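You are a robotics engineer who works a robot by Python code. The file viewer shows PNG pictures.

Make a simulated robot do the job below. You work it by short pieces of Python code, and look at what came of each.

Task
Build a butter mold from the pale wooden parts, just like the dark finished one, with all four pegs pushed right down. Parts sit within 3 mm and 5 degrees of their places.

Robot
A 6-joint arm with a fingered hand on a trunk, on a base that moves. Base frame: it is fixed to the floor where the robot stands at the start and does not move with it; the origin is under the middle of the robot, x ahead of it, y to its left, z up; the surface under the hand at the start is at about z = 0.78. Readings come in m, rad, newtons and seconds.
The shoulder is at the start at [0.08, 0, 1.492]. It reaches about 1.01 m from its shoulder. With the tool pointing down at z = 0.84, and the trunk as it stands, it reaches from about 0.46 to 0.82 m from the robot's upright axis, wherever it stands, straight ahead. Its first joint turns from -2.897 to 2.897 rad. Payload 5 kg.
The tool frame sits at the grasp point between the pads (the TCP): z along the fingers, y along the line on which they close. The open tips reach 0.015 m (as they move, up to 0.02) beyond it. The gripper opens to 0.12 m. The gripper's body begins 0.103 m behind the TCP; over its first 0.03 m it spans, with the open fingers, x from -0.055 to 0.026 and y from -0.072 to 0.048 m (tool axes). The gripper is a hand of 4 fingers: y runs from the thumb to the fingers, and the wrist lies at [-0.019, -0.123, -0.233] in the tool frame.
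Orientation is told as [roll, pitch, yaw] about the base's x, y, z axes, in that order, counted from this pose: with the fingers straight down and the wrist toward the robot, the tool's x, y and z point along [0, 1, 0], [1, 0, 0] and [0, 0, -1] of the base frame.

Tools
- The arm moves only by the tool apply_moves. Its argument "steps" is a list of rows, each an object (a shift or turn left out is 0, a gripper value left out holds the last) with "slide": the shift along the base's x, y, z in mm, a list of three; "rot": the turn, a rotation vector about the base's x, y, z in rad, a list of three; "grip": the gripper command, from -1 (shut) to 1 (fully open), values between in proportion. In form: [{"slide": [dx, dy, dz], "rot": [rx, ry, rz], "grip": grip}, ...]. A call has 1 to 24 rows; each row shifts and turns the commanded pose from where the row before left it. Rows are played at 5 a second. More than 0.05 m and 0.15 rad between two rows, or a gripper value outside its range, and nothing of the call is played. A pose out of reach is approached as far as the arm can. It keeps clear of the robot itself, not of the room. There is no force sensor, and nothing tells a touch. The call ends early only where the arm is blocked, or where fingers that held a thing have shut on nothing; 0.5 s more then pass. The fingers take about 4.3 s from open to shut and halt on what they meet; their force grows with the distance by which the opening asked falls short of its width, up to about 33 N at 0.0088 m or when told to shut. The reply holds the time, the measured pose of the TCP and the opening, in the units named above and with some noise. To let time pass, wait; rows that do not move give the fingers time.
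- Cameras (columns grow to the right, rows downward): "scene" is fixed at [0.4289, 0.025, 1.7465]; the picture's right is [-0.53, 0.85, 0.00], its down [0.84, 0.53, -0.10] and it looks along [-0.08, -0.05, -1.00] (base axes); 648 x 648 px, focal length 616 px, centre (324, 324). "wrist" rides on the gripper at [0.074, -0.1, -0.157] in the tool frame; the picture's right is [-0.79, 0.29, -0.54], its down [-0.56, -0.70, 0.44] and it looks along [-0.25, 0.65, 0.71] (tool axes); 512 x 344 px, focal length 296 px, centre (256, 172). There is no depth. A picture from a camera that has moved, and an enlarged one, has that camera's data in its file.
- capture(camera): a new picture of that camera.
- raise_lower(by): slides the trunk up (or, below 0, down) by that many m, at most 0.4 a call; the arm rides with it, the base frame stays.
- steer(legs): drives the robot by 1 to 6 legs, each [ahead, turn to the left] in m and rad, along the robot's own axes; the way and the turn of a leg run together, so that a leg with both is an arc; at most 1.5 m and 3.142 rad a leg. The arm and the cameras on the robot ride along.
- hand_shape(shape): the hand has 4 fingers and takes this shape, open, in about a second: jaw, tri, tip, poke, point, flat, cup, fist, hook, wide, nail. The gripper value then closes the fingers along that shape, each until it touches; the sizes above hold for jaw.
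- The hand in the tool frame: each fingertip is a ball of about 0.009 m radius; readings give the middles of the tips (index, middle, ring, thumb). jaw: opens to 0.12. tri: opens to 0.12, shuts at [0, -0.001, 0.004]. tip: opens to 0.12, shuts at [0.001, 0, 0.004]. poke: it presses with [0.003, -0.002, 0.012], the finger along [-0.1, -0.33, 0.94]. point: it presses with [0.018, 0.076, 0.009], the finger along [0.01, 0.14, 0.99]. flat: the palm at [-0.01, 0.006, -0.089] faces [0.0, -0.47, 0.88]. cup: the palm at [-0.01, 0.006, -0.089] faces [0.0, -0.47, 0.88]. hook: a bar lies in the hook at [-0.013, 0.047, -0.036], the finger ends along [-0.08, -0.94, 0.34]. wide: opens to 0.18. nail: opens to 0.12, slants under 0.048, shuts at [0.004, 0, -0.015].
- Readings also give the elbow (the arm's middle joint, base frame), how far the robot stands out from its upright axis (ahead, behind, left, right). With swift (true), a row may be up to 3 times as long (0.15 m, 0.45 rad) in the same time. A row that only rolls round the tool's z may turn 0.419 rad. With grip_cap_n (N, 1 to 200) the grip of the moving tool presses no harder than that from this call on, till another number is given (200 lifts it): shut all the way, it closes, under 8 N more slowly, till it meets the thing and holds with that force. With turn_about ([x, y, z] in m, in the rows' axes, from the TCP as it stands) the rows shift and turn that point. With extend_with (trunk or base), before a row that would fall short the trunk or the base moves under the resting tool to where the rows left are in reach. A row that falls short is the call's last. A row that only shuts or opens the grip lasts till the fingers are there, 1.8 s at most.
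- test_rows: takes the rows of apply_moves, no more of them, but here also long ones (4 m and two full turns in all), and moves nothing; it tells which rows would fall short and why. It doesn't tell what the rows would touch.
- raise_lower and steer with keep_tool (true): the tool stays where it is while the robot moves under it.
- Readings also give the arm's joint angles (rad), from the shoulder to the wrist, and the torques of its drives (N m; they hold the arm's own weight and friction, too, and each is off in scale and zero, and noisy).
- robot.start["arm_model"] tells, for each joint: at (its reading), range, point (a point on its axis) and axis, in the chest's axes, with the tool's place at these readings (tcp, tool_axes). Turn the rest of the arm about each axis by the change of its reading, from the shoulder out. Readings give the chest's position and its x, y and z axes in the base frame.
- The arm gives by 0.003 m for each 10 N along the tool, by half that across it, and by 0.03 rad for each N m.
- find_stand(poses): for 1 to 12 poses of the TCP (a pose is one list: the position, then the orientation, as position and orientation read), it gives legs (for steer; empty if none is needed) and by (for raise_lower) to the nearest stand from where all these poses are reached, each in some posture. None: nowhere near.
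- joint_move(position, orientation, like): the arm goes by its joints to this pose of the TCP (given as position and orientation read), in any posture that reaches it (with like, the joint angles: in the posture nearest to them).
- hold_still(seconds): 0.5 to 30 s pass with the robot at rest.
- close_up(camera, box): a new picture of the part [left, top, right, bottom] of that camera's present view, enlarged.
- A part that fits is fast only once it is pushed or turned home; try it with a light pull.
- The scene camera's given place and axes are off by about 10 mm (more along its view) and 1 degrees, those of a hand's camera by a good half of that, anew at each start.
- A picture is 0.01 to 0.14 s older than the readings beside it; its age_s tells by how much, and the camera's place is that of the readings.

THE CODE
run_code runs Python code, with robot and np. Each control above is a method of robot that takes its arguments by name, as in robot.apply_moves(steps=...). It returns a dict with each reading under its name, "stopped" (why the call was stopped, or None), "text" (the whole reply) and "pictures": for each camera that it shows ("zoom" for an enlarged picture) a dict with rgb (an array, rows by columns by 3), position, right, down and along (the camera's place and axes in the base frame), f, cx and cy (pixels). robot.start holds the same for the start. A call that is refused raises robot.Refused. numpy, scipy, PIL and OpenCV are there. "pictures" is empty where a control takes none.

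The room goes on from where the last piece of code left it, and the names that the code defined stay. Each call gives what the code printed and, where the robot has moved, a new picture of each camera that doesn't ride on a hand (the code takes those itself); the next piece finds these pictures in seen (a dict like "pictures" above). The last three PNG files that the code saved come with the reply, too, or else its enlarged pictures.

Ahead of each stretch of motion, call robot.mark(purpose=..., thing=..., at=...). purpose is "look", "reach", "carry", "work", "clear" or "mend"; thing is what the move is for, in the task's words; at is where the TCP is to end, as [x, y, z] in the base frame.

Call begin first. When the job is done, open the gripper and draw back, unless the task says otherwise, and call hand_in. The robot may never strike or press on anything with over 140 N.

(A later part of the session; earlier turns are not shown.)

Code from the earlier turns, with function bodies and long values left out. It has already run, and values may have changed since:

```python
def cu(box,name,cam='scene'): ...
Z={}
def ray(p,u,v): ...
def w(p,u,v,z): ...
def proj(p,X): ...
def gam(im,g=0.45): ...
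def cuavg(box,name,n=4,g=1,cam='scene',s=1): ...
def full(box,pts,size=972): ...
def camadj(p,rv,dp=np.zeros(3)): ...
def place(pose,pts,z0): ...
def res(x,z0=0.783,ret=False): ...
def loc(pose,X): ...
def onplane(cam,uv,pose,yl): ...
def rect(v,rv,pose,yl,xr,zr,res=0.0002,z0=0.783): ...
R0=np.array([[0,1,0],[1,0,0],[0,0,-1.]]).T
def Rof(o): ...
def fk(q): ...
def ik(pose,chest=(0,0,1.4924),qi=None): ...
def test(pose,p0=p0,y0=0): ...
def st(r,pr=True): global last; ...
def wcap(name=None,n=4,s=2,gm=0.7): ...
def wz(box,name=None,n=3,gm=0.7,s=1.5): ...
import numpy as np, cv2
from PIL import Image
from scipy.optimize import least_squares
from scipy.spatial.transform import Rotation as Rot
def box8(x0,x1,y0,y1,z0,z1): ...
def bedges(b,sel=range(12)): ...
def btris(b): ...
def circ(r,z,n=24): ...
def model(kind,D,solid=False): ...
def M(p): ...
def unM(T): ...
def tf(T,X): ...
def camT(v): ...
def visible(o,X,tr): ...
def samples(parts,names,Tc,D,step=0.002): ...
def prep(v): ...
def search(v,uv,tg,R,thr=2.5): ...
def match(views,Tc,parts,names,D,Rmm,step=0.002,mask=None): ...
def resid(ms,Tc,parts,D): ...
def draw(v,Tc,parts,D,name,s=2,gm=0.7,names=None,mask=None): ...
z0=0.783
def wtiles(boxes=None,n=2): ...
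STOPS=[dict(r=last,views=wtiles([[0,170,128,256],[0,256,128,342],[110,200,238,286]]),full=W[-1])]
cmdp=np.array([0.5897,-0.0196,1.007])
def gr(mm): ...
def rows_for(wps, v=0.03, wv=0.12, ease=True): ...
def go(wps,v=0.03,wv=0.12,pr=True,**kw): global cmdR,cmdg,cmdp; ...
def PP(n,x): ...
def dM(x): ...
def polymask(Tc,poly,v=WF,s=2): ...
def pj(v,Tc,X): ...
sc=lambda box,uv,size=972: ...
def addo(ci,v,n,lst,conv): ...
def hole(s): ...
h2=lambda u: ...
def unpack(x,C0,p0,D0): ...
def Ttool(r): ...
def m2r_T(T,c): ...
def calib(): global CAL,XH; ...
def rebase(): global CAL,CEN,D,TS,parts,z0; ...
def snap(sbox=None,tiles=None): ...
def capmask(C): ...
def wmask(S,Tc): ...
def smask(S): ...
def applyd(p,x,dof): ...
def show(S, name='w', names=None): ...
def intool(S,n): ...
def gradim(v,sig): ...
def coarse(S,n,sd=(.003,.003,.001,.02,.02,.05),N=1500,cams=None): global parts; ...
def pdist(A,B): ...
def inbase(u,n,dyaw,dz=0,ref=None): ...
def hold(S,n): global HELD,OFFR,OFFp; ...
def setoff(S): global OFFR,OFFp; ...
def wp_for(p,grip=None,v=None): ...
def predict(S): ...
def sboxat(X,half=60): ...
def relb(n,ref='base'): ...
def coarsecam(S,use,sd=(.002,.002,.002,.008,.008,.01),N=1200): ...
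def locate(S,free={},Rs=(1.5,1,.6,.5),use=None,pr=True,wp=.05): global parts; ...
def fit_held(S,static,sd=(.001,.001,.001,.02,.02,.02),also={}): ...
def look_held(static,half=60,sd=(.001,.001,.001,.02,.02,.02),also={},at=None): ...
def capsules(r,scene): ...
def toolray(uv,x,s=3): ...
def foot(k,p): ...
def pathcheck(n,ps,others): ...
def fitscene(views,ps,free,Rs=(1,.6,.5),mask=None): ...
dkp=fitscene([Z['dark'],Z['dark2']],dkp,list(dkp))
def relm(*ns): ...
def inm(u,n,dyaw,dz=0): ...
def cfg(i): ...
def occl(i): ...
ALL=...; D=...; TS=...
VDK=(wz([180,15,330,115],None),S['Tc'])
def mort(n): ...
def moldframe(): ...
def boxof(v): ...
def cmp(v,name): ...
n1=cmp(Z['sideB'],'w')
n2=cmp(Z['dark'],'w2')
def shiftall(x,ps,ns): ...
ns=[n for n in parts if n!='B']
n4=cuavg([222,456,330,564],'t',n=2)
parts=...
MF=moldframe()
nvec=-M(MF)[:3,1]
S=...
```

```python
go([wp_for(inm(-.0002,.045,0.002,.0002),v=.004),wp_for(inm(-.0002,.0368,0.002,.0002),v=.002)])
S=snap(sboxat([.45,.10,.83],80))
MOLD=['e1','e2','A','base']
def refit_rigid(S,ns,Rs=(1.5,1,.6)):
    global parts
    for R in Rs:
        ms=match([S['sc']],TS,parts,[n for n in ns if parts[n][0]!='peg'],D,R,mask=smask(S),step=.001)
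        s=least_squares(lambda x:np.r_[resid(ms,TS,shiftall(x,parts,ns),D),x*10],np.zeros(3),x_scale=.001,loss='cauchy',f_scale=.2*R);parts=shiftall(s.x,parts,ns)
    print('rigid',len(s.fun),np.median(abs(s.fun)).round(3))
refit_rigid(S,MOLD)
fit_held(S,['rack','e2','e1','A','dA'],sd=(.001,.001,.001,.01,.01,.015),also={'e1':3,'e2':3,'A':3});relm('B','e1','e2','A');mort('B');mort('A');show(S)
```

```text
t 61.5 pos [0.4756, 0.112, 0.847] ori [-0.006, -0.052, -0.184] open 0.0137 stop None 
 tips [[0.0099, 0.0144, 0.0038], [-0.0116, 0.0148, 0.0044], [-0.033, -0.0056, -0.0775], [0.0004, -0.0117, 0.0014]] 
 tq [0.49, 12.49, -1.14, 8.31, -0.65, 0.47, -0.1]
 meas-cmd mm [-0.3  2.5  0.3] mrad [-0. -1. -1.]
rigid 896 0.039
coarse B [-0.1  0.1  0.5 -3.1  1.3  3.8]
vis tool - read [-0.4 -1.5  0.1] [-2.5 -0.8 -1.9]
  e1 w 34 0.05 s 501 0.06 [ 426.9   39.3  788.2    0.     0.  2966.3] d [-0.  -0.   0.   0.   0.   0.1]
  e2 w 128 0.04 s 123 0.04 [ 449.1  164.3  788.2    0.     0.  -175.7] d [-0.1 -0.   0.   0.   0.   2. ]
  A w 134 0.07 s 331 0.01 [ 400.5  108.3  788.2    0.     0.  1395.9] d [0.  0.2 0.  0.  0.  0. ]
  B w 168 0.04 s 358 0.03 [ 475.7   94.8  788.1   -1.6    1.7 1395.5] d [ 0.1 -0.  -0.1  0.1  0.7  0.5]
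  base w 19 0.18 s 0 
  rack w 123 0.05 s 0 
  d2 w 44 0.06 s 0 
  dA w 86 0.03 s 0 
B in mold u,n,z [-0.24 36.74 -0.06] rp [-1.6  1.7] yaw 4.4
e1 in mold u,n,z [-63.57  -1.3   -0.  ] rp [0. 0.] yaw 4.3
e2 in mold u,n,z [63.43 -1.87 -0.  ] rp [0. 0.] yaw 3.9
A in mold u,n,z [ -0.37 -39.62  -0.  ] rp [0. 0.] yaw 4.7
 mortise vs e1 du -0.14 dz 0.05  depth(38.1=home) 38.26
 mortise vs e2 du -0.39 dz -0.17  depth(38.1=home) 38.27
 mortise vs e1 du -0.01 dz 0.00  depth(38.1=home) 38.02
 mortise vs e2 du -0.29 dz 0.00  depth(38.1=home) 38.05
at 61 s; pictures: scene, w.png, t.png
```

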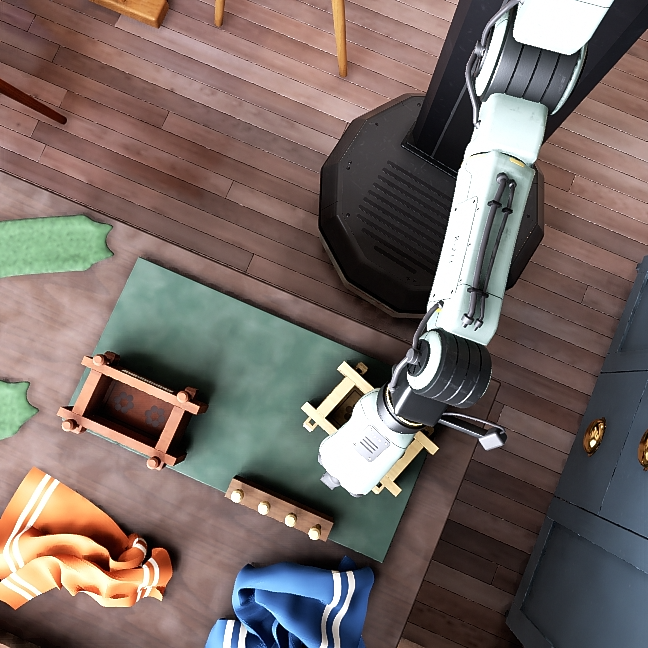

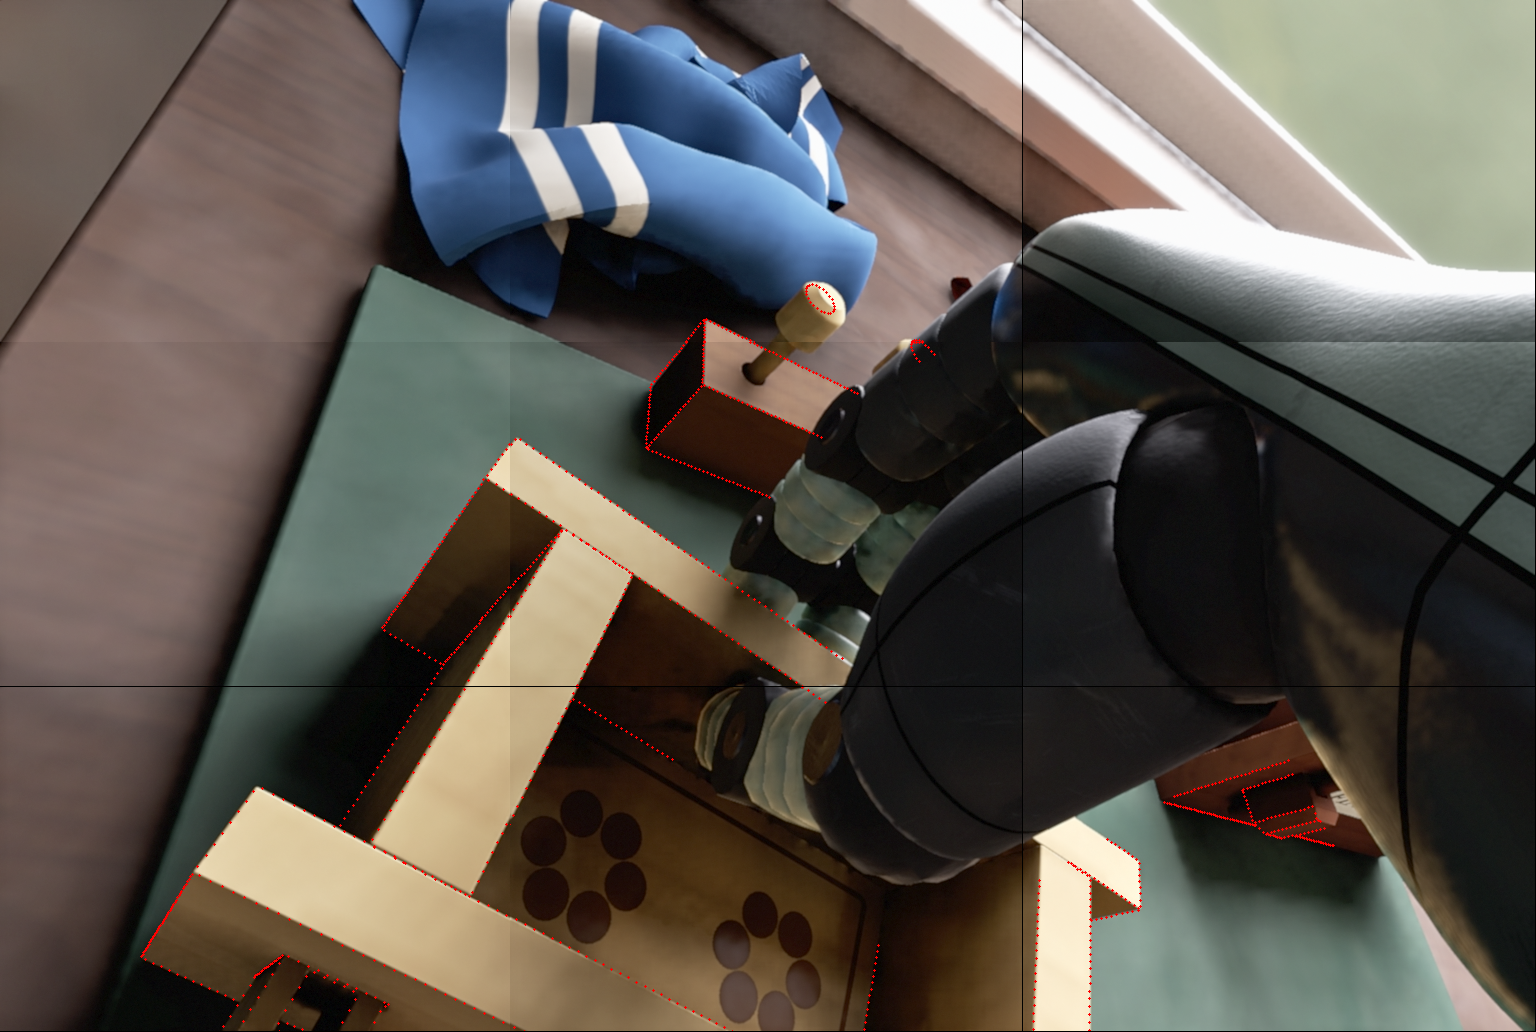

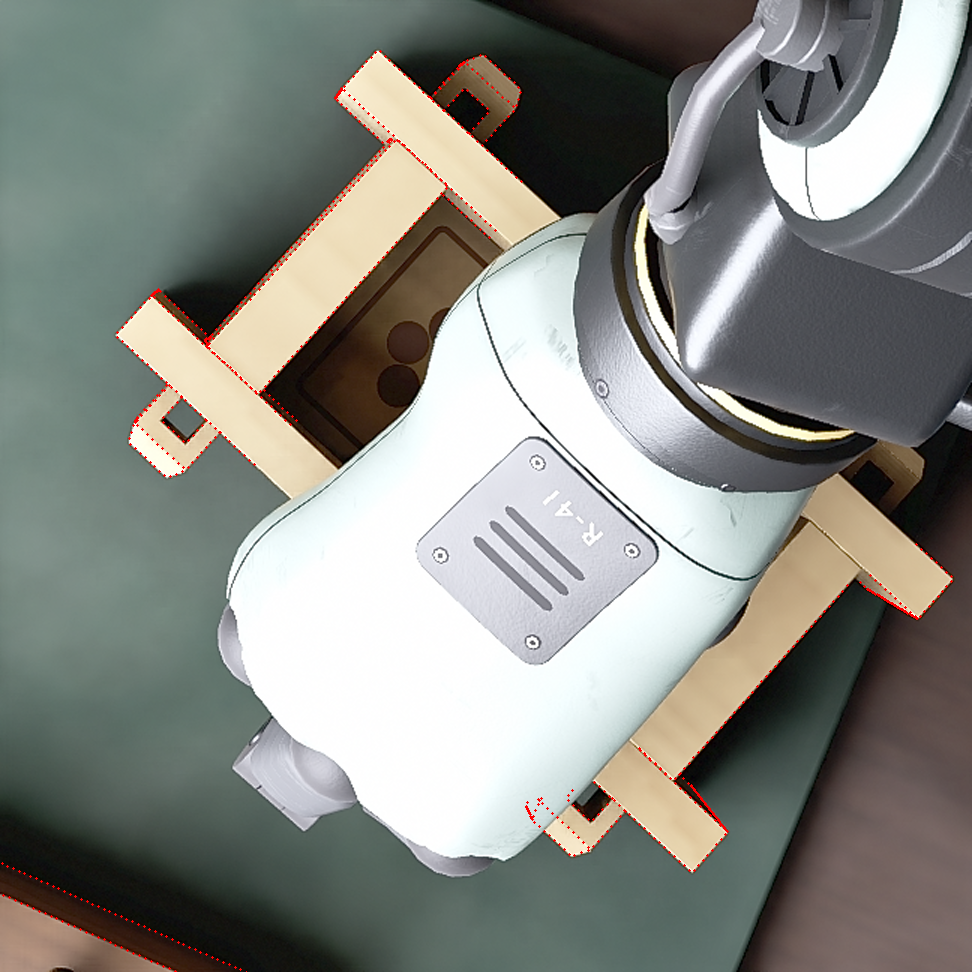

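```python
PG=dict(r0=.005,r1=.008,h1=.003,h2=.016,rs=.0036,h3=.066,rt=.002,L=.072)
def pegT(p): return M([p[0],p[1],p[2],p[3],p[4],0])
def pegpts(p,o,PG,ids=None):
    g=type('G',(),PG);T=pegT(p);ol=tf(np.linalg.inv(T),o);a0=np.arctan2(ol[1],ol[0]);dist=np.hypot(ol[0],ol[1]);A=[];Dd=[]
    def ring(r,z,a): 
        for t in a: A.append((r*np.cos(a0+t),r*np.sin(a0+t),-z));Dd.append((-np.sin(a0+t),np.cos(a0+t),0))
    def sil(ra,za,rb,zb,n):
        for s in(1,-1):
            t=a0+s*np.arccos(min(1,ra/dist));c,sn=np.cos(t),np.sin(t)
            for k in(np.arange(n)+.5)/n:
                r=ra+(rb-ra)*k;A.append((r*c,r*sn,-(za+(zb-za)*k)));Dd.append(np.array(((rb-ra)*c,(rb-ra)*sn,za-zb))/abs(zb-za))
    ring(g.r0,0,np.arange(24)*np.pi/12);ring(g.r1,g.h1,np.arange(32)*np.pi/16);ring(g.r1,g.h2,np.linspace(-1.4,1.4,16))
    sil(g.r1,g.h1,g.r1,g.h2,8);sil(g.rs,g.h2,g.rs,g.h3,40);sil(g.rs,g.h3,g.rt,g.L,5);ring(g.rt,g.L,np.linspace(-1.1,1.1,9))
    return tf(T,np.array(A)),np.array(Dd)@T[:3,:3].T,np.array(A),ol
def pegvis(p,o,PG,others,mask):
    X,Dd,A,ol=pegpts(p,o,PG);d=ol-A;d/=np.linalg.norm(d,axis=1)[:,None];Q=A[:,None]+d[:,None]*np.arange(.0007,.09,.0005)[None,:,None]
    r=np.hypot(Q[...,0],Q[...,1]);z=-Q[...,2];R_=np.interp(z,[-1e-6,0,PG['h1'],PG['h2'],PG['h2']+1e-6,PG['h3'],PG['L'],PG['L']+1e-6],[-1,PG['r0'],PG['r1'],PG['r1'],PG['rs'],PG['rs'],PG['rt'],-1])
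    ok=~(r<R_-.0001).any(1)
    if others: ok&=visible(o,X,np.concatenate([tf(M(q),model(k,D,True)) for k,q in others.values()]))
    if mask is not None: ok&=mask(o,X)
    return ok
def pegmatch(p,cams,R,others,PG):
    out=[]
    for views,T,mk in cams:
        o=T[:3,3];X,Dd,_,_=pegpts(p,o,PG);vis=pegvis(p,o,PG,others,mk);dep=np.mean((X-o)@T[:3,2])
        if dep<.03: continue
        for v in views:
            ppm=v['f']/dep/1000;uv=pj(v,T,X);tg=pj(v,T,X+Dd*1e-4)-uv;l=np.linalg.norm(tg,axis=1);tg/=l[:,None]+1e-12;h,w_=v['rgb'].shape[:2]
            ok=vis&(uv[:,0]>4)&(uv[:,0]<w_-4)&(uv[:,1]>4)&(uv[:,1]<h-4)
            if ok.sum()==0: continue
            q,nn,good,b=search(v,uv[ok],tg[ok],max(2.,round(R*ppm)));wt=np.sqrt(np.clip(l[ok]/(0.1*ppm),0,1))*np.clip(b/12,0.25,1)
            out.append((v,T,np.where(ok)[0][good],q[good],nn[good],wt[good]/ppm))
    return out
def pegres(p,ms,PG):
    c={};o=[np.zeros(0)]
    for v,T,i,q,nn,w_ in ms:
        if id(T) not in c: c[id(T)]=pegpts(p,T[:3,3],PG)[0]
        o.append(((pj(v,T,c[id(T)][i])-q)*nn).sum(1)*w_)
    return np.concatenate(o)
def pegdraw(v,T,ps,name=None,s=2,others=None,mask=None,gm=.6):
    im=cv2.resize(gam(v['rgb'],gm),None,fx=s,fy=s,interpolation=cv2.INTER_CUBIC)
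    for p in ps:
        X=pegpts(p,T[:3,3],PG)[0][pegvis(p,T[:3,3],PG,others,mask)]
        for u in pj(v,T,X)*s: cv2.circle(im,(int(u[0]),int(u[1])),1,(255,0,0),-1)
    if name: Image.fromarray(im).save(name+'.png')
    return im
# peg 4 as it stood in the early pictures
p=np.r_[tf(M(ALL['rack'][1]),np.array([.06,0,.072])),0,0]
cams=[(STOPS[i]['views'],STOPS[i]['Tc'],wmask(STOPS[i],STOPS[i]['Tc'])) for i in(2,3,5,6,7,8)]+[([Z['pegs']],TS,None)];oth={k:ALL[k] for k in('rack','B')}
fk_=['r0','r1','h1','h2','rs']
for R in(1.5,1,.6):
    ms=pegmatch(p,cams,R,oth,PG);un=lambda x:(p+x[:5],{**PG,**{k:PG[k]+x[5+i] for i,k in enumerate(fk_)}})
    s=least_squares(lambda x:pegres(un(x)[0],ms,un(x)[1]),np.zeros(10),x_scale=.001,loss='cauchy',f_scale=.2*R);p,PG=un(s.x)
print(p,p[2]-z0,{k:round(v*1000,2) for k,v in PG.items()},np.median(abs(s.fun)))
pegdraw(STOPS[5]['views'][0],STOPS[5]['Tc'],[p],'w')
dk0=fitscene([Z['dark'],Z['dark2']],dkp,list(dkp),Rs=(1.5,1,.6))
pd=np.r_[tf(M(dk0['d2'][1]),np.array([.0484,0,.086])),0,0];pd2=np.r_[tf(M(dk0['d2'][1]),np.array([-.0484,0,.086])),0,0]
im=pegdraw(STOPS[7]['views'][3],STOPS[7]['Tc'],[pd],None,s=5);Image.fromarray(im[200:1200,700:1700]).save('w2.png')
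pegdraw(VDK[0],VDK[1],[pd,pd2],'t');
```

```text
[ 0.59398134  0.11869273  0.86052783 -0.00170529 -0.00571881] 0.07237520169007416 {'r0': np.float64(5.03), 'r1': np.float64(7.99), 'h1': np.float64(2.93), 'h2': np.float64(15.99), 'rs': np.float64(3.55), 'h3': 66.0, 'rt': 2.0, 'L': 72.0} 0.0627383330164771
2857 0.05754237629086333
at 61 s; pictures: w.png, w2.png, t.png
```

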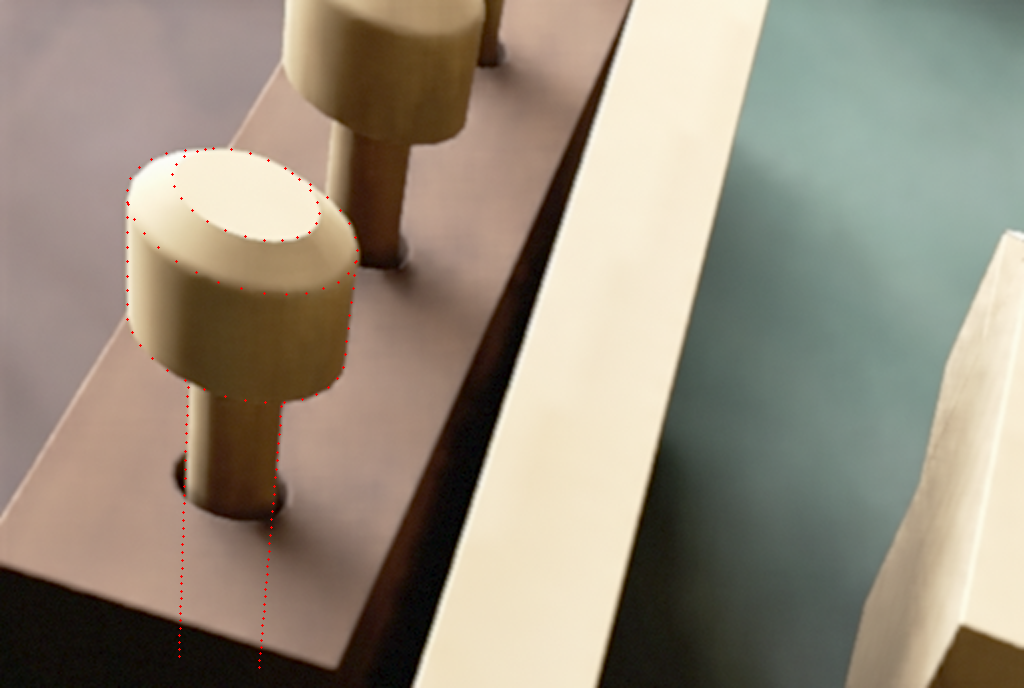

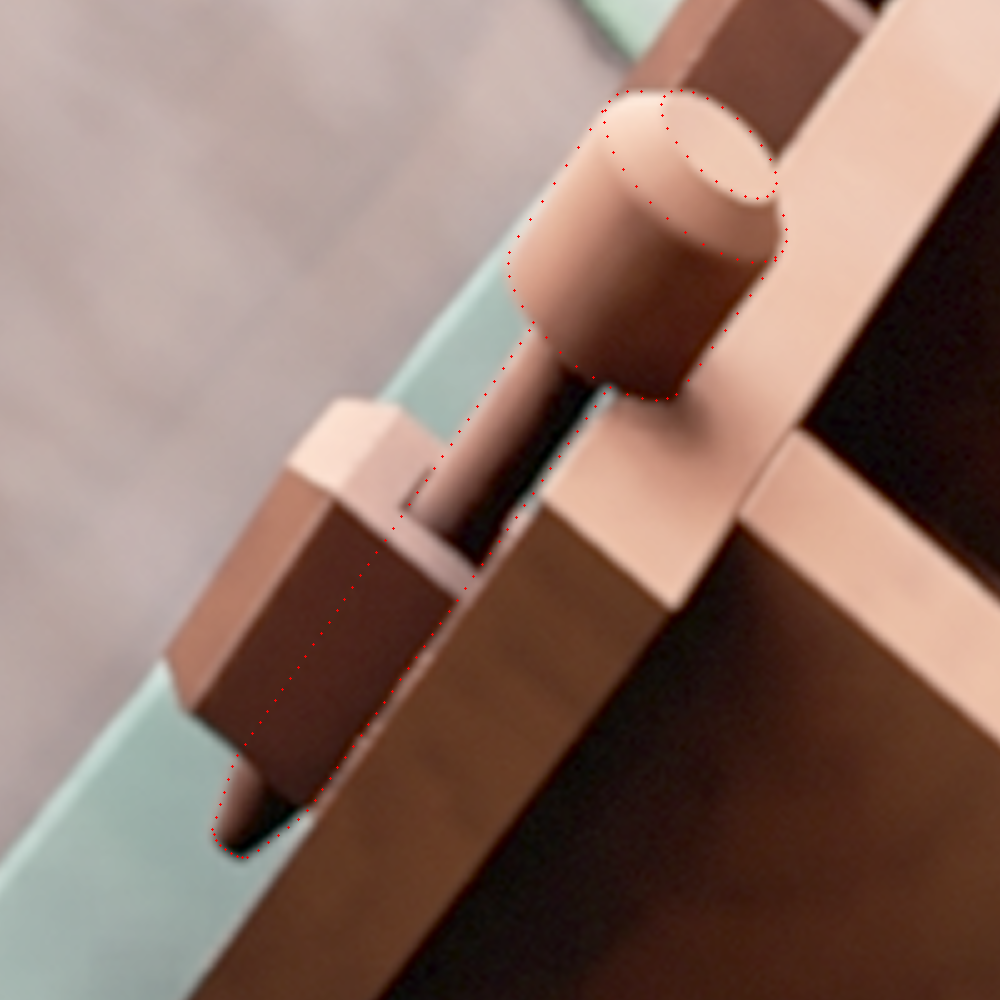

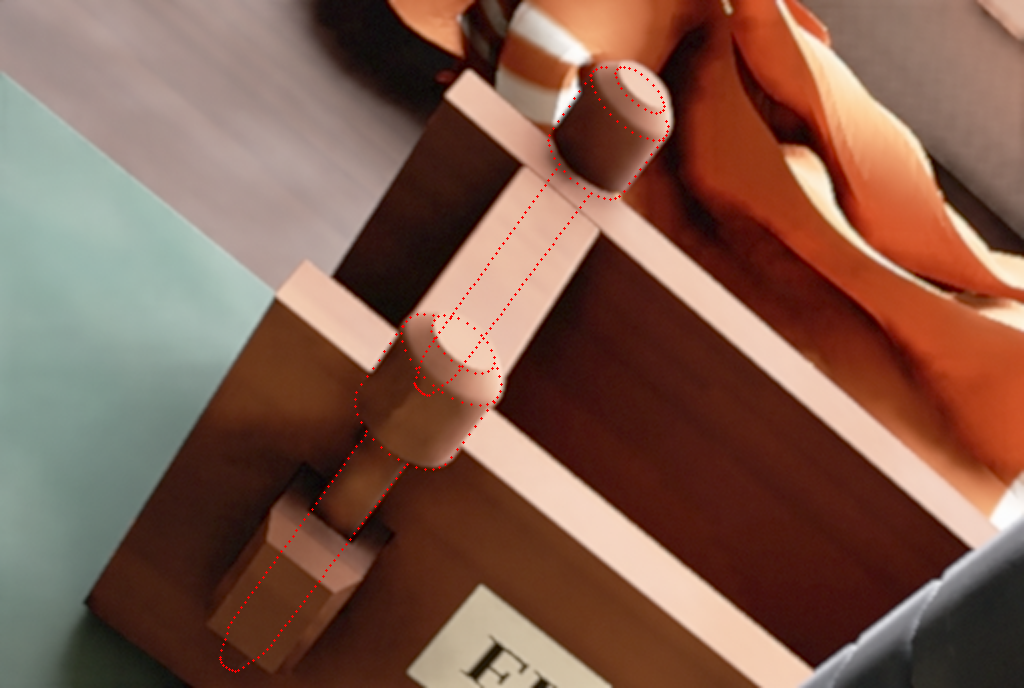

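```python
PG.update(rt=.0016,h3=.065);PG={k:float(v) for k,v in PG.items()}
for k in('p1','p2','p3','p4'): parts.pop(k,None)
parts['B'][1][2:5]=[z0,0,0];MOLD=['e1','e2','A','B','base']
PEG={'p%d'%(i+1):np.r_[tf(M(parts['rack'][1]),np.array([a,0,.0722])),0,0] for i,a in enumerate((-.06,-.02,.02,.06))}
def fitpeg(p,cams,Rs=(1.5,1,.6,.5),prior=None,pr=True):
    for R in Rs:
        ms=pegmatch(p,cams,R,parts,PG)
        s=least_squares(lambda x:np.r_[pegres(p+x,ms,PG),x*[20,20,20,1,1],[] if prior is None else prior(p+x)],np.zeros(5),x_scale=[.001]*3+[.02]*2,loss='cauchy',f_scale=max(.12,.2*R));p=p+s.x
    if pr: print('peg n',len(s.fun),'med',np.median(abs(s.fun)).round(3))
    return p
def camsof(S): return [(S['views'],S['Tc'],wmask(S,S['Tc'])),([S['sc']],TS,smask(S))]
PSI=0.16
def grasp_pose(p,dz=0):
    R=Rot.from_euler('xyz',[p[3],p[4],0])*Rot.from_euler('z',PSI)
    return p[:3]+R.apply([-.002,0,-.0045+dz]),R
robot.mark(purpose='clear',thing='far side piece',at=[cmdp[0],cmdp[1],0.885])
go([(None,None,gr(26)),(cmdp+[0,0,.04],None,gr(28),.02)],pr=False)
gp,gR=grasp_pose(PEG['p3'])
robot.mark(purpose='reach',thing='first peg',at=gp.tolist())
go([(gp+[-.012,0,.032],gR,None,.025),(gp+[.0015,-.002,.021],None,None)])
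S=snap(sboxat([.47,.10,.83],90));coarsecam(S,['rack']);locate(S,use=['rack','dA','d2','dB'],Rs=(.8,.6,.5))
PEG['p3']=fitpeg(PEG['p3'],camsof(S));print(PEG['p3'],tf(np.linalg.inv(S['Tt']),PEG['p3'][:3])*1000);show(S)
```

```text
meas-cmd mm [-2.   1.1  1.3] mrad [-0. -1. -1.]
t 64.9 pos [0.6008, 0.0768, 0.8758] ori [-0.001, 0.003, 0.159] open 0.0299 stop None 
 tips [[0.0113, 0.0231, 0.0039], [-0.0122, 0.0219, 0.0047], [-0.033, -0.0094, -0.0667], [0.0003, -0.0235, 0.0025]] 
 tq [0.71, 21.02, -0.57, 8.55, 0.0, 1.03, -0.07]
 meas-cmd mm [ 0.2  1.6 -1.1] mrad [-1.  3. -1.]
vis tool - read [ 0.   0.2 -0.1] [ 1.1 -3.2  0.9]
  rack w 158 0.02 s 0 
  d2 w 22 0.02 s 0 
peg n 60 med 0.03
[ 0.60160017  0.07713537  0.85890754 -0.00495315 -0.00624618] [ 0.06535754  0.7697582  16.77555965]
at 65 s; pictures: scene, w.png, t.png
```

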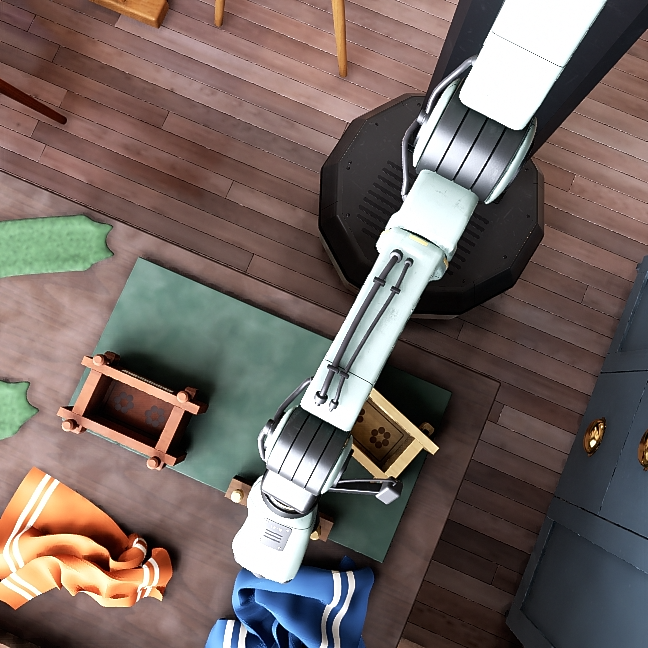

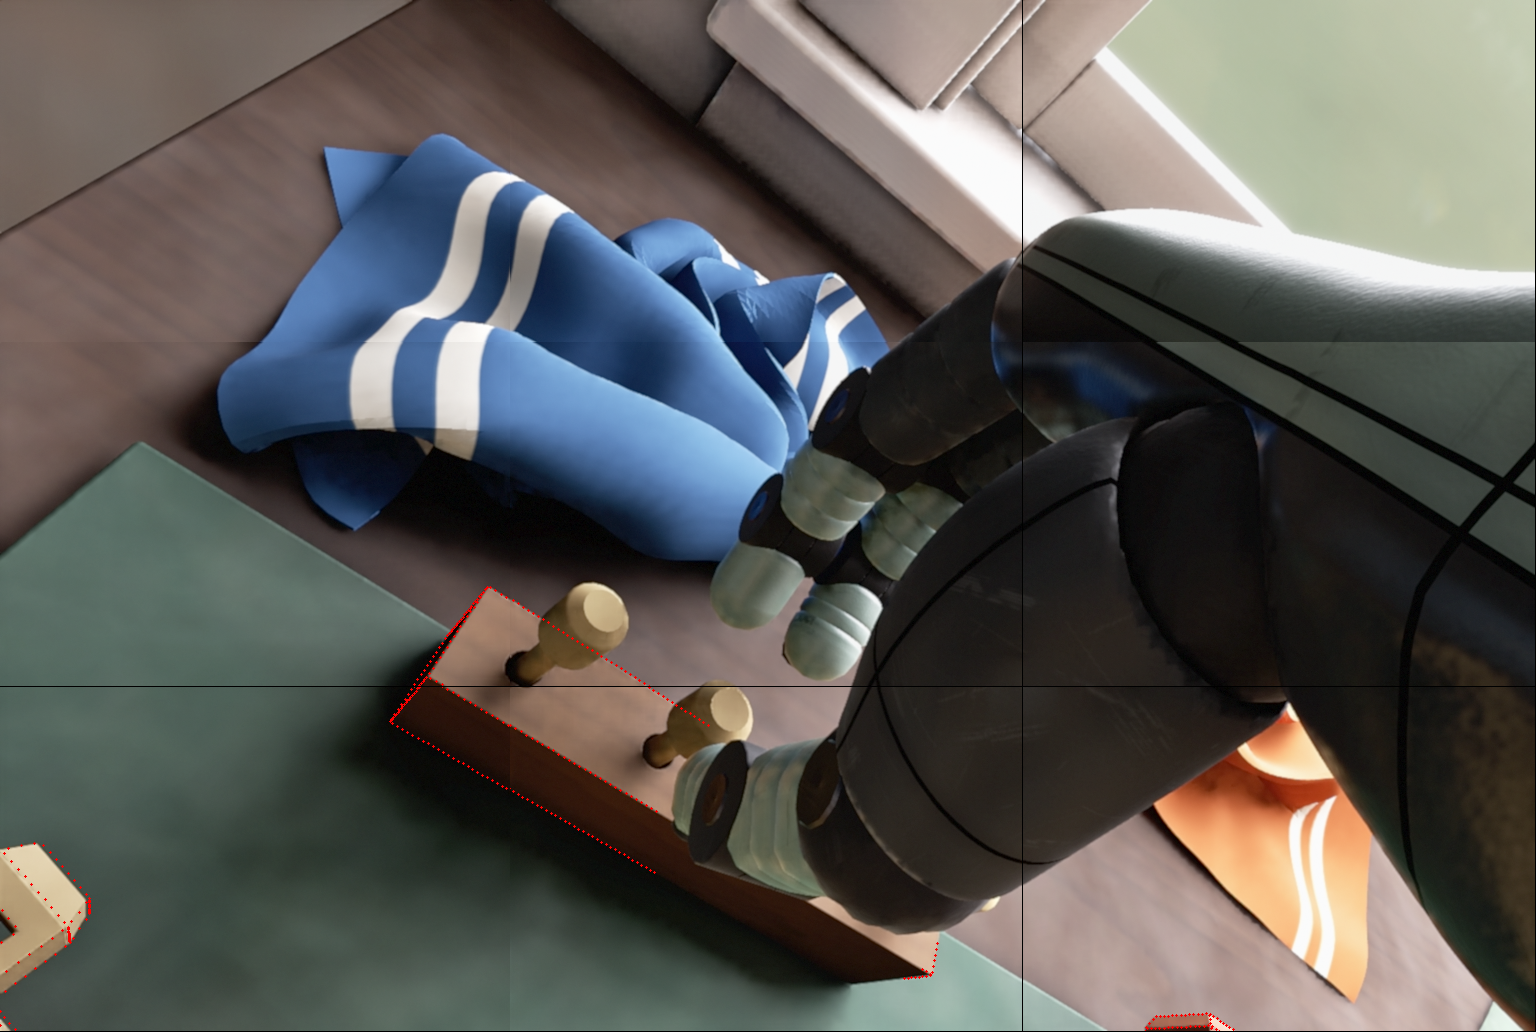

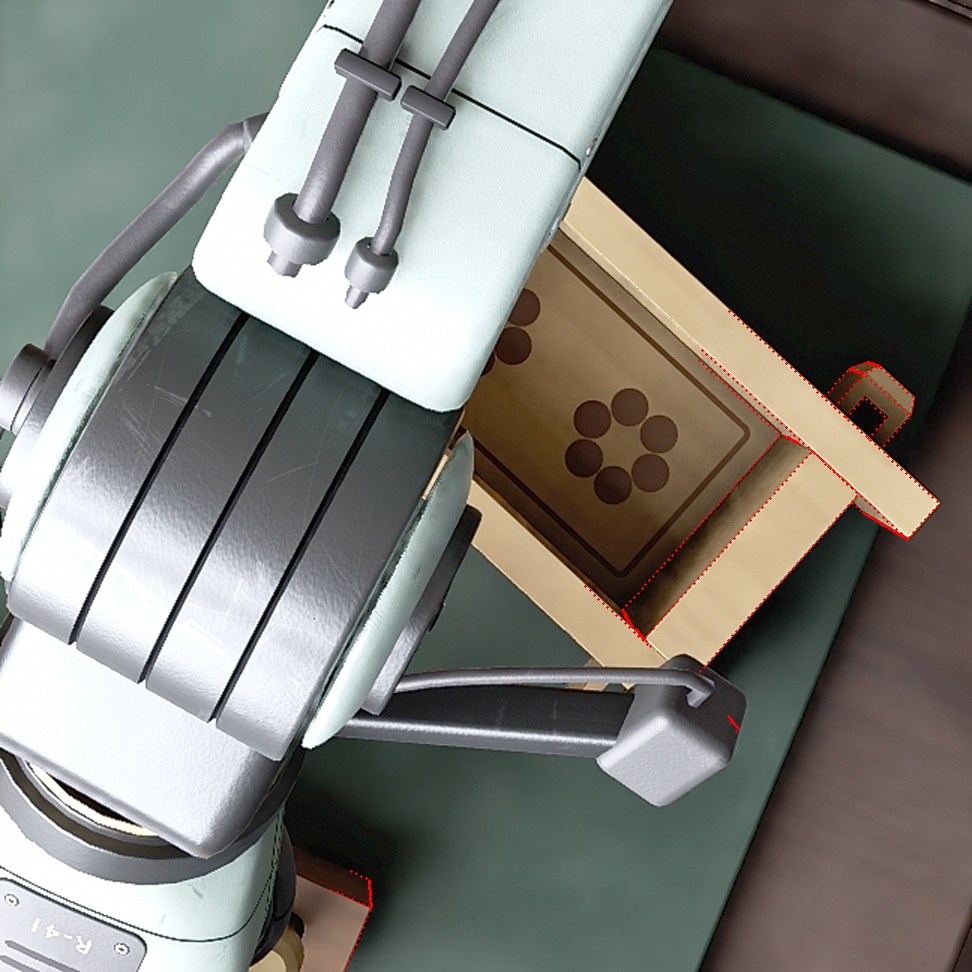

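```python
def rackprior(name):
    a=dict(p1=-.06,p2=-.02,p3=.02,p4=.06)[name];c=tf(M(parts['rack'][1]),np.array([a,0,.02]))
    return lambda p:np.r_[np.full(20,(p[2]-z0-.0722)*200),np.tile((tf(pegT(p),np.array([0,0,-.052]))-c)[:2]*100,3)]
PIN=np.array([-.0003,.0015,-.0045])
def grasp_wp(p,grip=None,v=.008):
    R=Rot.from_euler('xyz',[p[3],p[4],0])*Rot.from_euler('z',PSI)
    return (p[:3]-R.as_matrix()@R0@PIN+OFFp,OFFR*R,grip,v)
def pegintool(S,p):
    T=np.linalg.inv(S['Tt'])@pegT(p);print('peg top in tool',(T[:3,3]*1000).round(1),'tip',(tf(T,np.array([0,0,-PG['L']]))*1000).round(1))
    X=tf(np.linalg.inv(T),np.array(S['r']['fingertips'])[[0,1,3]]);print(' tips radial',(np.hypot(X[:,0],X[:,1])*1000).round(1),'below top',(-X[:,2]*1000).round(1));return T
PEG['p3']=fitpeg(PEG['p3'],camsof(S),prior=rackprior('p3'));print(PEG['p3']);setoff(S)
q=PEG['p3'].copy();q[3:]=0
go([grasp_wp(q,gr(24)),(None,None,-1),(None,None,-1)],grip_cap_n=7)
S=snap(sboxat([.56,.08,.83],70));S['views'].append(wz([190,200,310,280]));coarsecam(S,['rack']);locate(S,use=['rack'],Rs=(.8,.6,.5))
PEG['p3']=fitpeg(PEG['p3'],camsof(S),Rs=(2.5,1.5,1,.6,.5),prior=rackprior('p3'));print(PEG['p3']);pegintool(S,PEG['p3'])
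pegdraw(S['views'][-1],S['Tc'],[PEG['p3']],'w2',others=parts);
```

```text
peg n 87 med 0.033
[ 0.60065051  0.07751954  0.86029221 -0.00514519 -0.0093471 ]
t 67.6 pos [0.5989, 0.076, 0.8568] ori [-0.001, 0.0, 0.157] open 0.0073 stop None 
 tips [[0.0115, 0.0104, 0.0048], [-0.0106, 0.0109, 0.0053], [-0.0321, -0.0078, -0.0725], [0.0006, -0.0135, 0.0034]] 
 tq [1.35, 20.82, -0.89, 8.25, 0.12, 0.86, -0.16]
 meas-cmd mm [ 0.1  0.2 -0.2] mrad [-1. -0. -3.]
vis tool - read [-1.   0.8 -0.5] [ 3.  -6.7  0.5]
  rack w 219 0.03 s 0 
peg n 103 med 0.033
[ 0.60020052  0.07677508  0.86033231  0.01734304 -0.02279477]
peg top in tool [-0.4  2.3 -4. ] tip [ 0.5  3.6 68. ]
 tips radial [14.3 13.3 15.9] below top [9.1 9.3 7.1]
at 68 s; pictures: scene, w.png, t.png, w2.png
```

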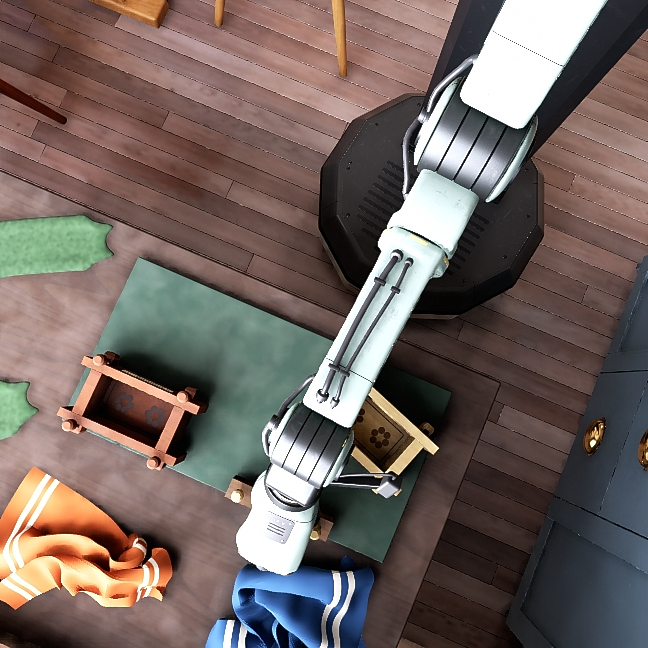

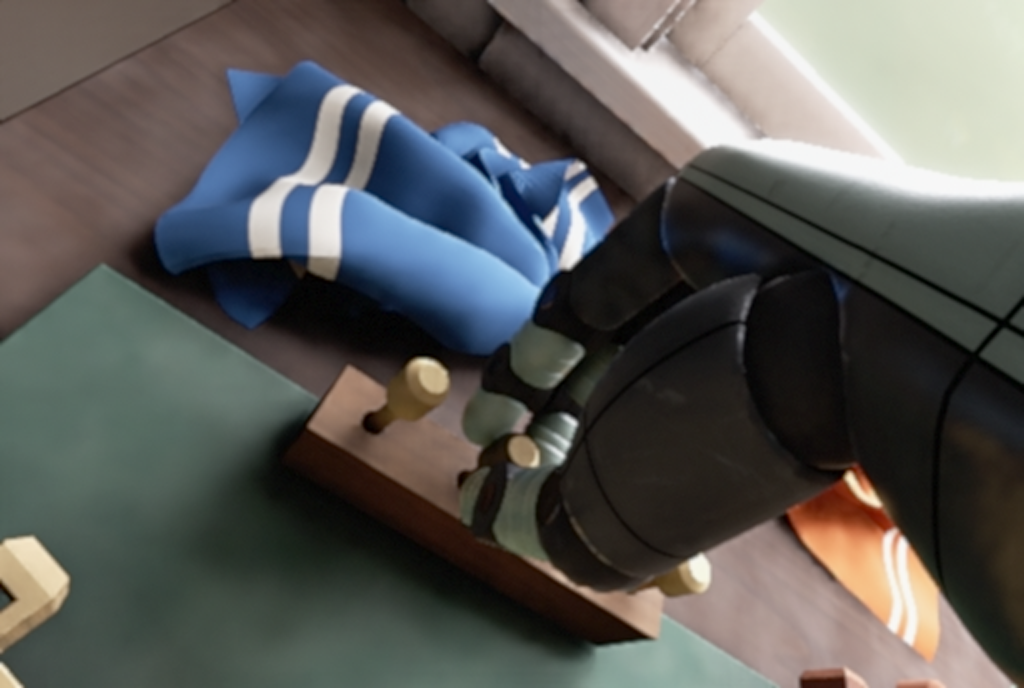

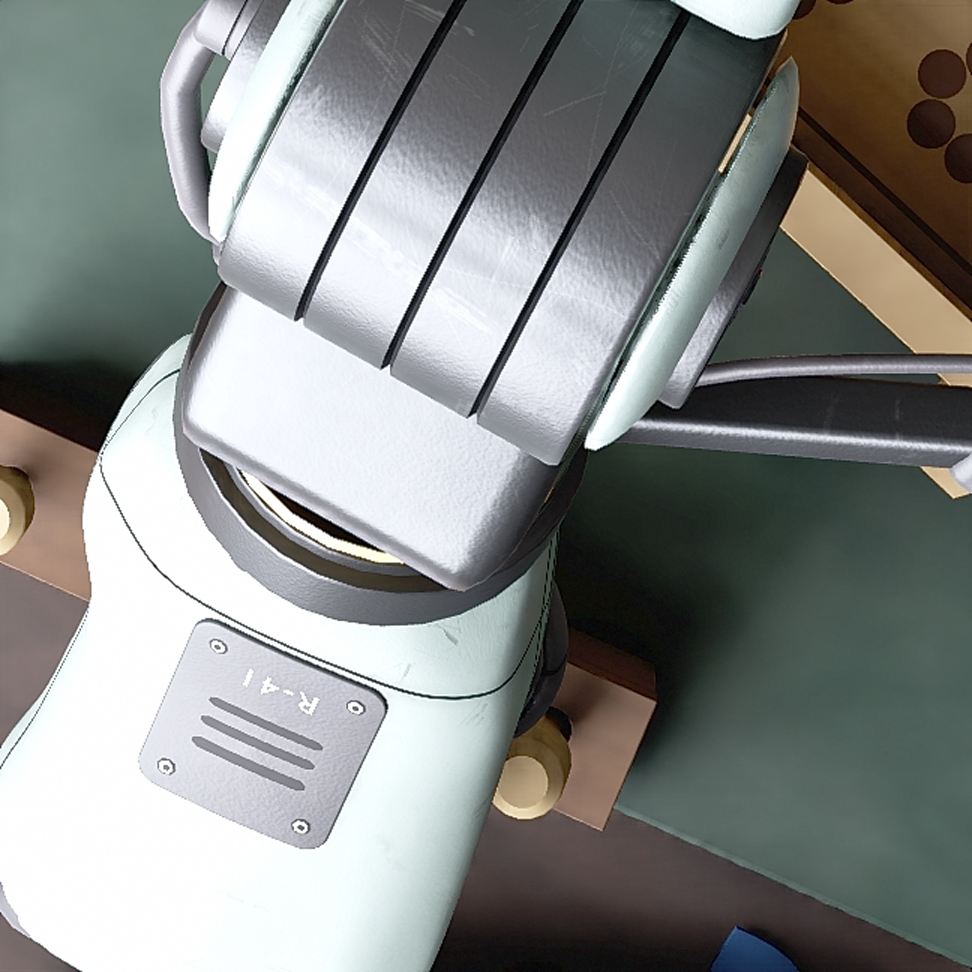

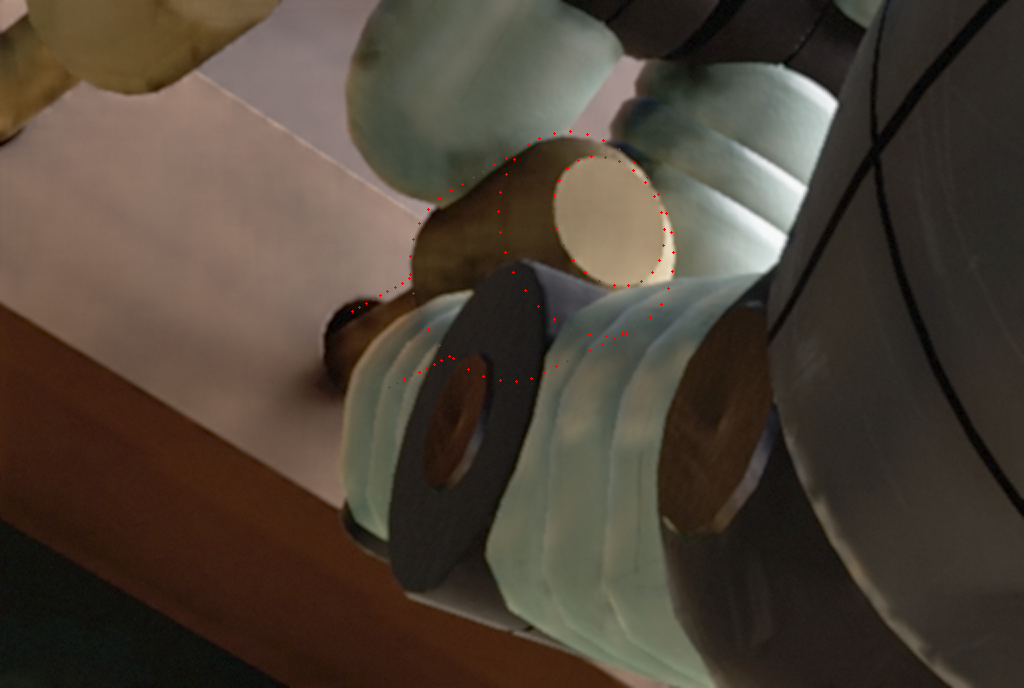

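```python
def holepos(e,far):
    T=M(parts[e][1]);s=np.sign(T[:3,0]@nvec)*(1 if far else -1);return tf(T,np.array([s*(D['Lh']+.0001),0,0]))
MF=moldframe();uvec=M(MF)[:3,0];nvec=-M(MF)[:3,1]
PT_=np.eye(4);PT_[:3,:3]=R0.T;PT_[:3,3]=[-.0004,.002,-.004]   # peg frame in tool
def peg_wp(xy,tipz,v=.02,psi=None):
    # hand pose that puts the held peg upright with its tip at xy, tipz over the mat
    R=Rot.from_euler('z',PSI if psi is None else psi);ax=R.as_matrix()@R0@PT_[:3,2];c=np.cross(ax,[0,0,1]);R=Rot.from_rotvec(c/(np.linalg.norm(c)+1e-12)*np.arcsin(np.linalg.norm(c)))*R
    tip=tf(PT_,np.array([0,0,-PG['L']]));return (np.r_[xy[:2],z0+tipz]-R.as_matrix()@R0@tip+OFFp,OFFR*R,None,v)
setoff(S);OFFR=Rot.identity();h=holepos('e2',False)
robot.mark(purpose='carry',thing='first peg',at=peg_wp(h,.017)[0].tolist())
go([(cmdp+[0,0,.04],None,None,.01),(cmdp+[-.004,.002,.08],None,None,.02),peg_wp(h+(cmdp-h)*.08,.084,.028),peg_wp(h-nvec*.001,.077,.012)])
def pegcoarse(S,p,sd=(.0015,.0015,.0015,.06,.06),N=3000):
    rs=np.random.RandomState(1);v=S['views'][-1];T=S['Tc'];o=T[:3,3];X,Dd,A,_=pegpts(p,o,PG);ok=pegvis(p,o,PG,parts,pmask(S));A=A[ok]
    tg=pj(v,T,X+Dd*1e-4)-pj(v,T,X);b=(np.round((np.arctan2(tg[:,1],tg[:,0])+np.pi/2)/(np.pi/12)).astype(int)%12)[ok];sd=np.array(sd);ppm=v['f']/220
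    def score(xs,sig):
        q=p+xs;Rm=Rot.from_euler('xyz',np.c_[q[:,3:5],np.zeros(len(q))]).as_matrix();uv=pj(v,T,np.einsum('nij,kj->nki',Rm,A)+q[:,None,:3]).astype(int);G_=gradim(v,sig*ppm)
        return G_[b[None],np.clip(uv[...,1],0,G_.shape[1]-1),np.clip(uv[...,0],0,G_.shape[2]-1)].sum(1)
    xs=rs.randn(N*4,5)*sd
    for sig,k_ in((.7,.3),(.5,.15),(.3,.08),(.2,.04),(.2,.02)):
        el=xs[np.argsort(-score(xs,sig))[:30]];xs=np.r_[el,el[rs.randint(30,size=N)]+rs.randn(N,5)*sd*k_]
    return p+el[0]
def pmask(S):
    v=S['views'][-1];x0,y0=v['box'][:2]
    return polymask(S['Tc'],[(458,520),(458,492),(466,474),(488,466),(503,459),(522,466),(562,462),(580,560),(500,570)])
def handprior(S):
    tp=np.array(S['r']['fingertips']);Ti=np.linalg.inv(S['Tt']);cx=(tp[0,0]+tp[1,0])/2
    return lambda p:np.tile((tf(Ti@pegT(p),np.array([0,0,-.008]))[:2]-[cx,tp[3,1]+.0158])*100,3)
def look_peg(name,static,h,sd=(.0015,.0015,.0015,.06,.06)):
    global PT_
    S=snap(sboxat([.44,.10,.83],80));S['views'].append(wz([185,205,290,275],n=4));refit_rigid(S,MOLD,Rs=(1,.6));coarsecam(S,static);locate(S,use=static,Rs=(.8,.6,.5))
    T=S['Tt']@PT_;ax=T[:3,2];p=np.r_[T[:3,3],-np.arcsin(ax[1]),np.arctan2(ax[0],ax[2])]
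    p=pegcoarse(S,p,sd);p=fitpeg(p,[([S['views'][-1]],S['Tc'],pmask(S)),([S['sc']],TS,smask(S))],Rs=(.6,.4,.4),prior=handprior(S));PEG[name]=p
    PT_=pegintool(S,p);setoff(S);tip=tf(pegT(p),np.array([0,0,-PG['L']]));hh=holepos(*h)
    print('tip-hole u,n %.2f %.2f z %.1f | top u,n %.2f %.2f z %.1f'%tuple(1000*x for x in((tip-hh)@uvec,(tip-hh)@nvec,tip[2]-z0,(p[:3]-hh)@uvec,(p[:3]-hh)@nvec,p[2]-z0)))
    pegdraw(S['views'][-1],S['Tc'],[p],'w2',others=parts,mask=pmask(S));return S
S=look_peg('p3',['A','B','e2','rack'],('e2',False))
```

```text
t 71.5 pos [0.3973, 0.1712, 0.9349] ori [-0.001, 0.0, 0.155] open 0.0067 stop None 
 tips [[0.0115, 0.0104, 0.0048], [-0.0106, 0.0109, 0.0053], [-0.0329, -0.0047, -0.0774], [-0.0006, -0.0155, 0.0035]] 
 tq [1.25, 10.88, -1.03, 7.74, -0.21, 0.96, -0.12]
 meas-cmd mm [-1.9 -0.8  1.1] mrad [-1.  0. -5.]
rigid 1859 0.048
vis tool - read [-1.2  1.6  0.7] [-0.5 -2.4  2.2]
  A w 300 0.07 s 0 
  B w 130 0.1 s 0 
  e2 w 208 0.07 s 0 
peg n 120 med 0.052
peg top in tool [-0.4  2.  -3.9] tip [-0.4  1.2 68.1]
 tips radial [14.7 13.6 17.4] below top [8.6 9.1 7.6]
tip-hole u,n -0.96 -3.26 z 79.4 | top u,n -0.65 -2.66 z 151.4
at 71 s; pictures: scene, w.png, t.png, w2.png
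```

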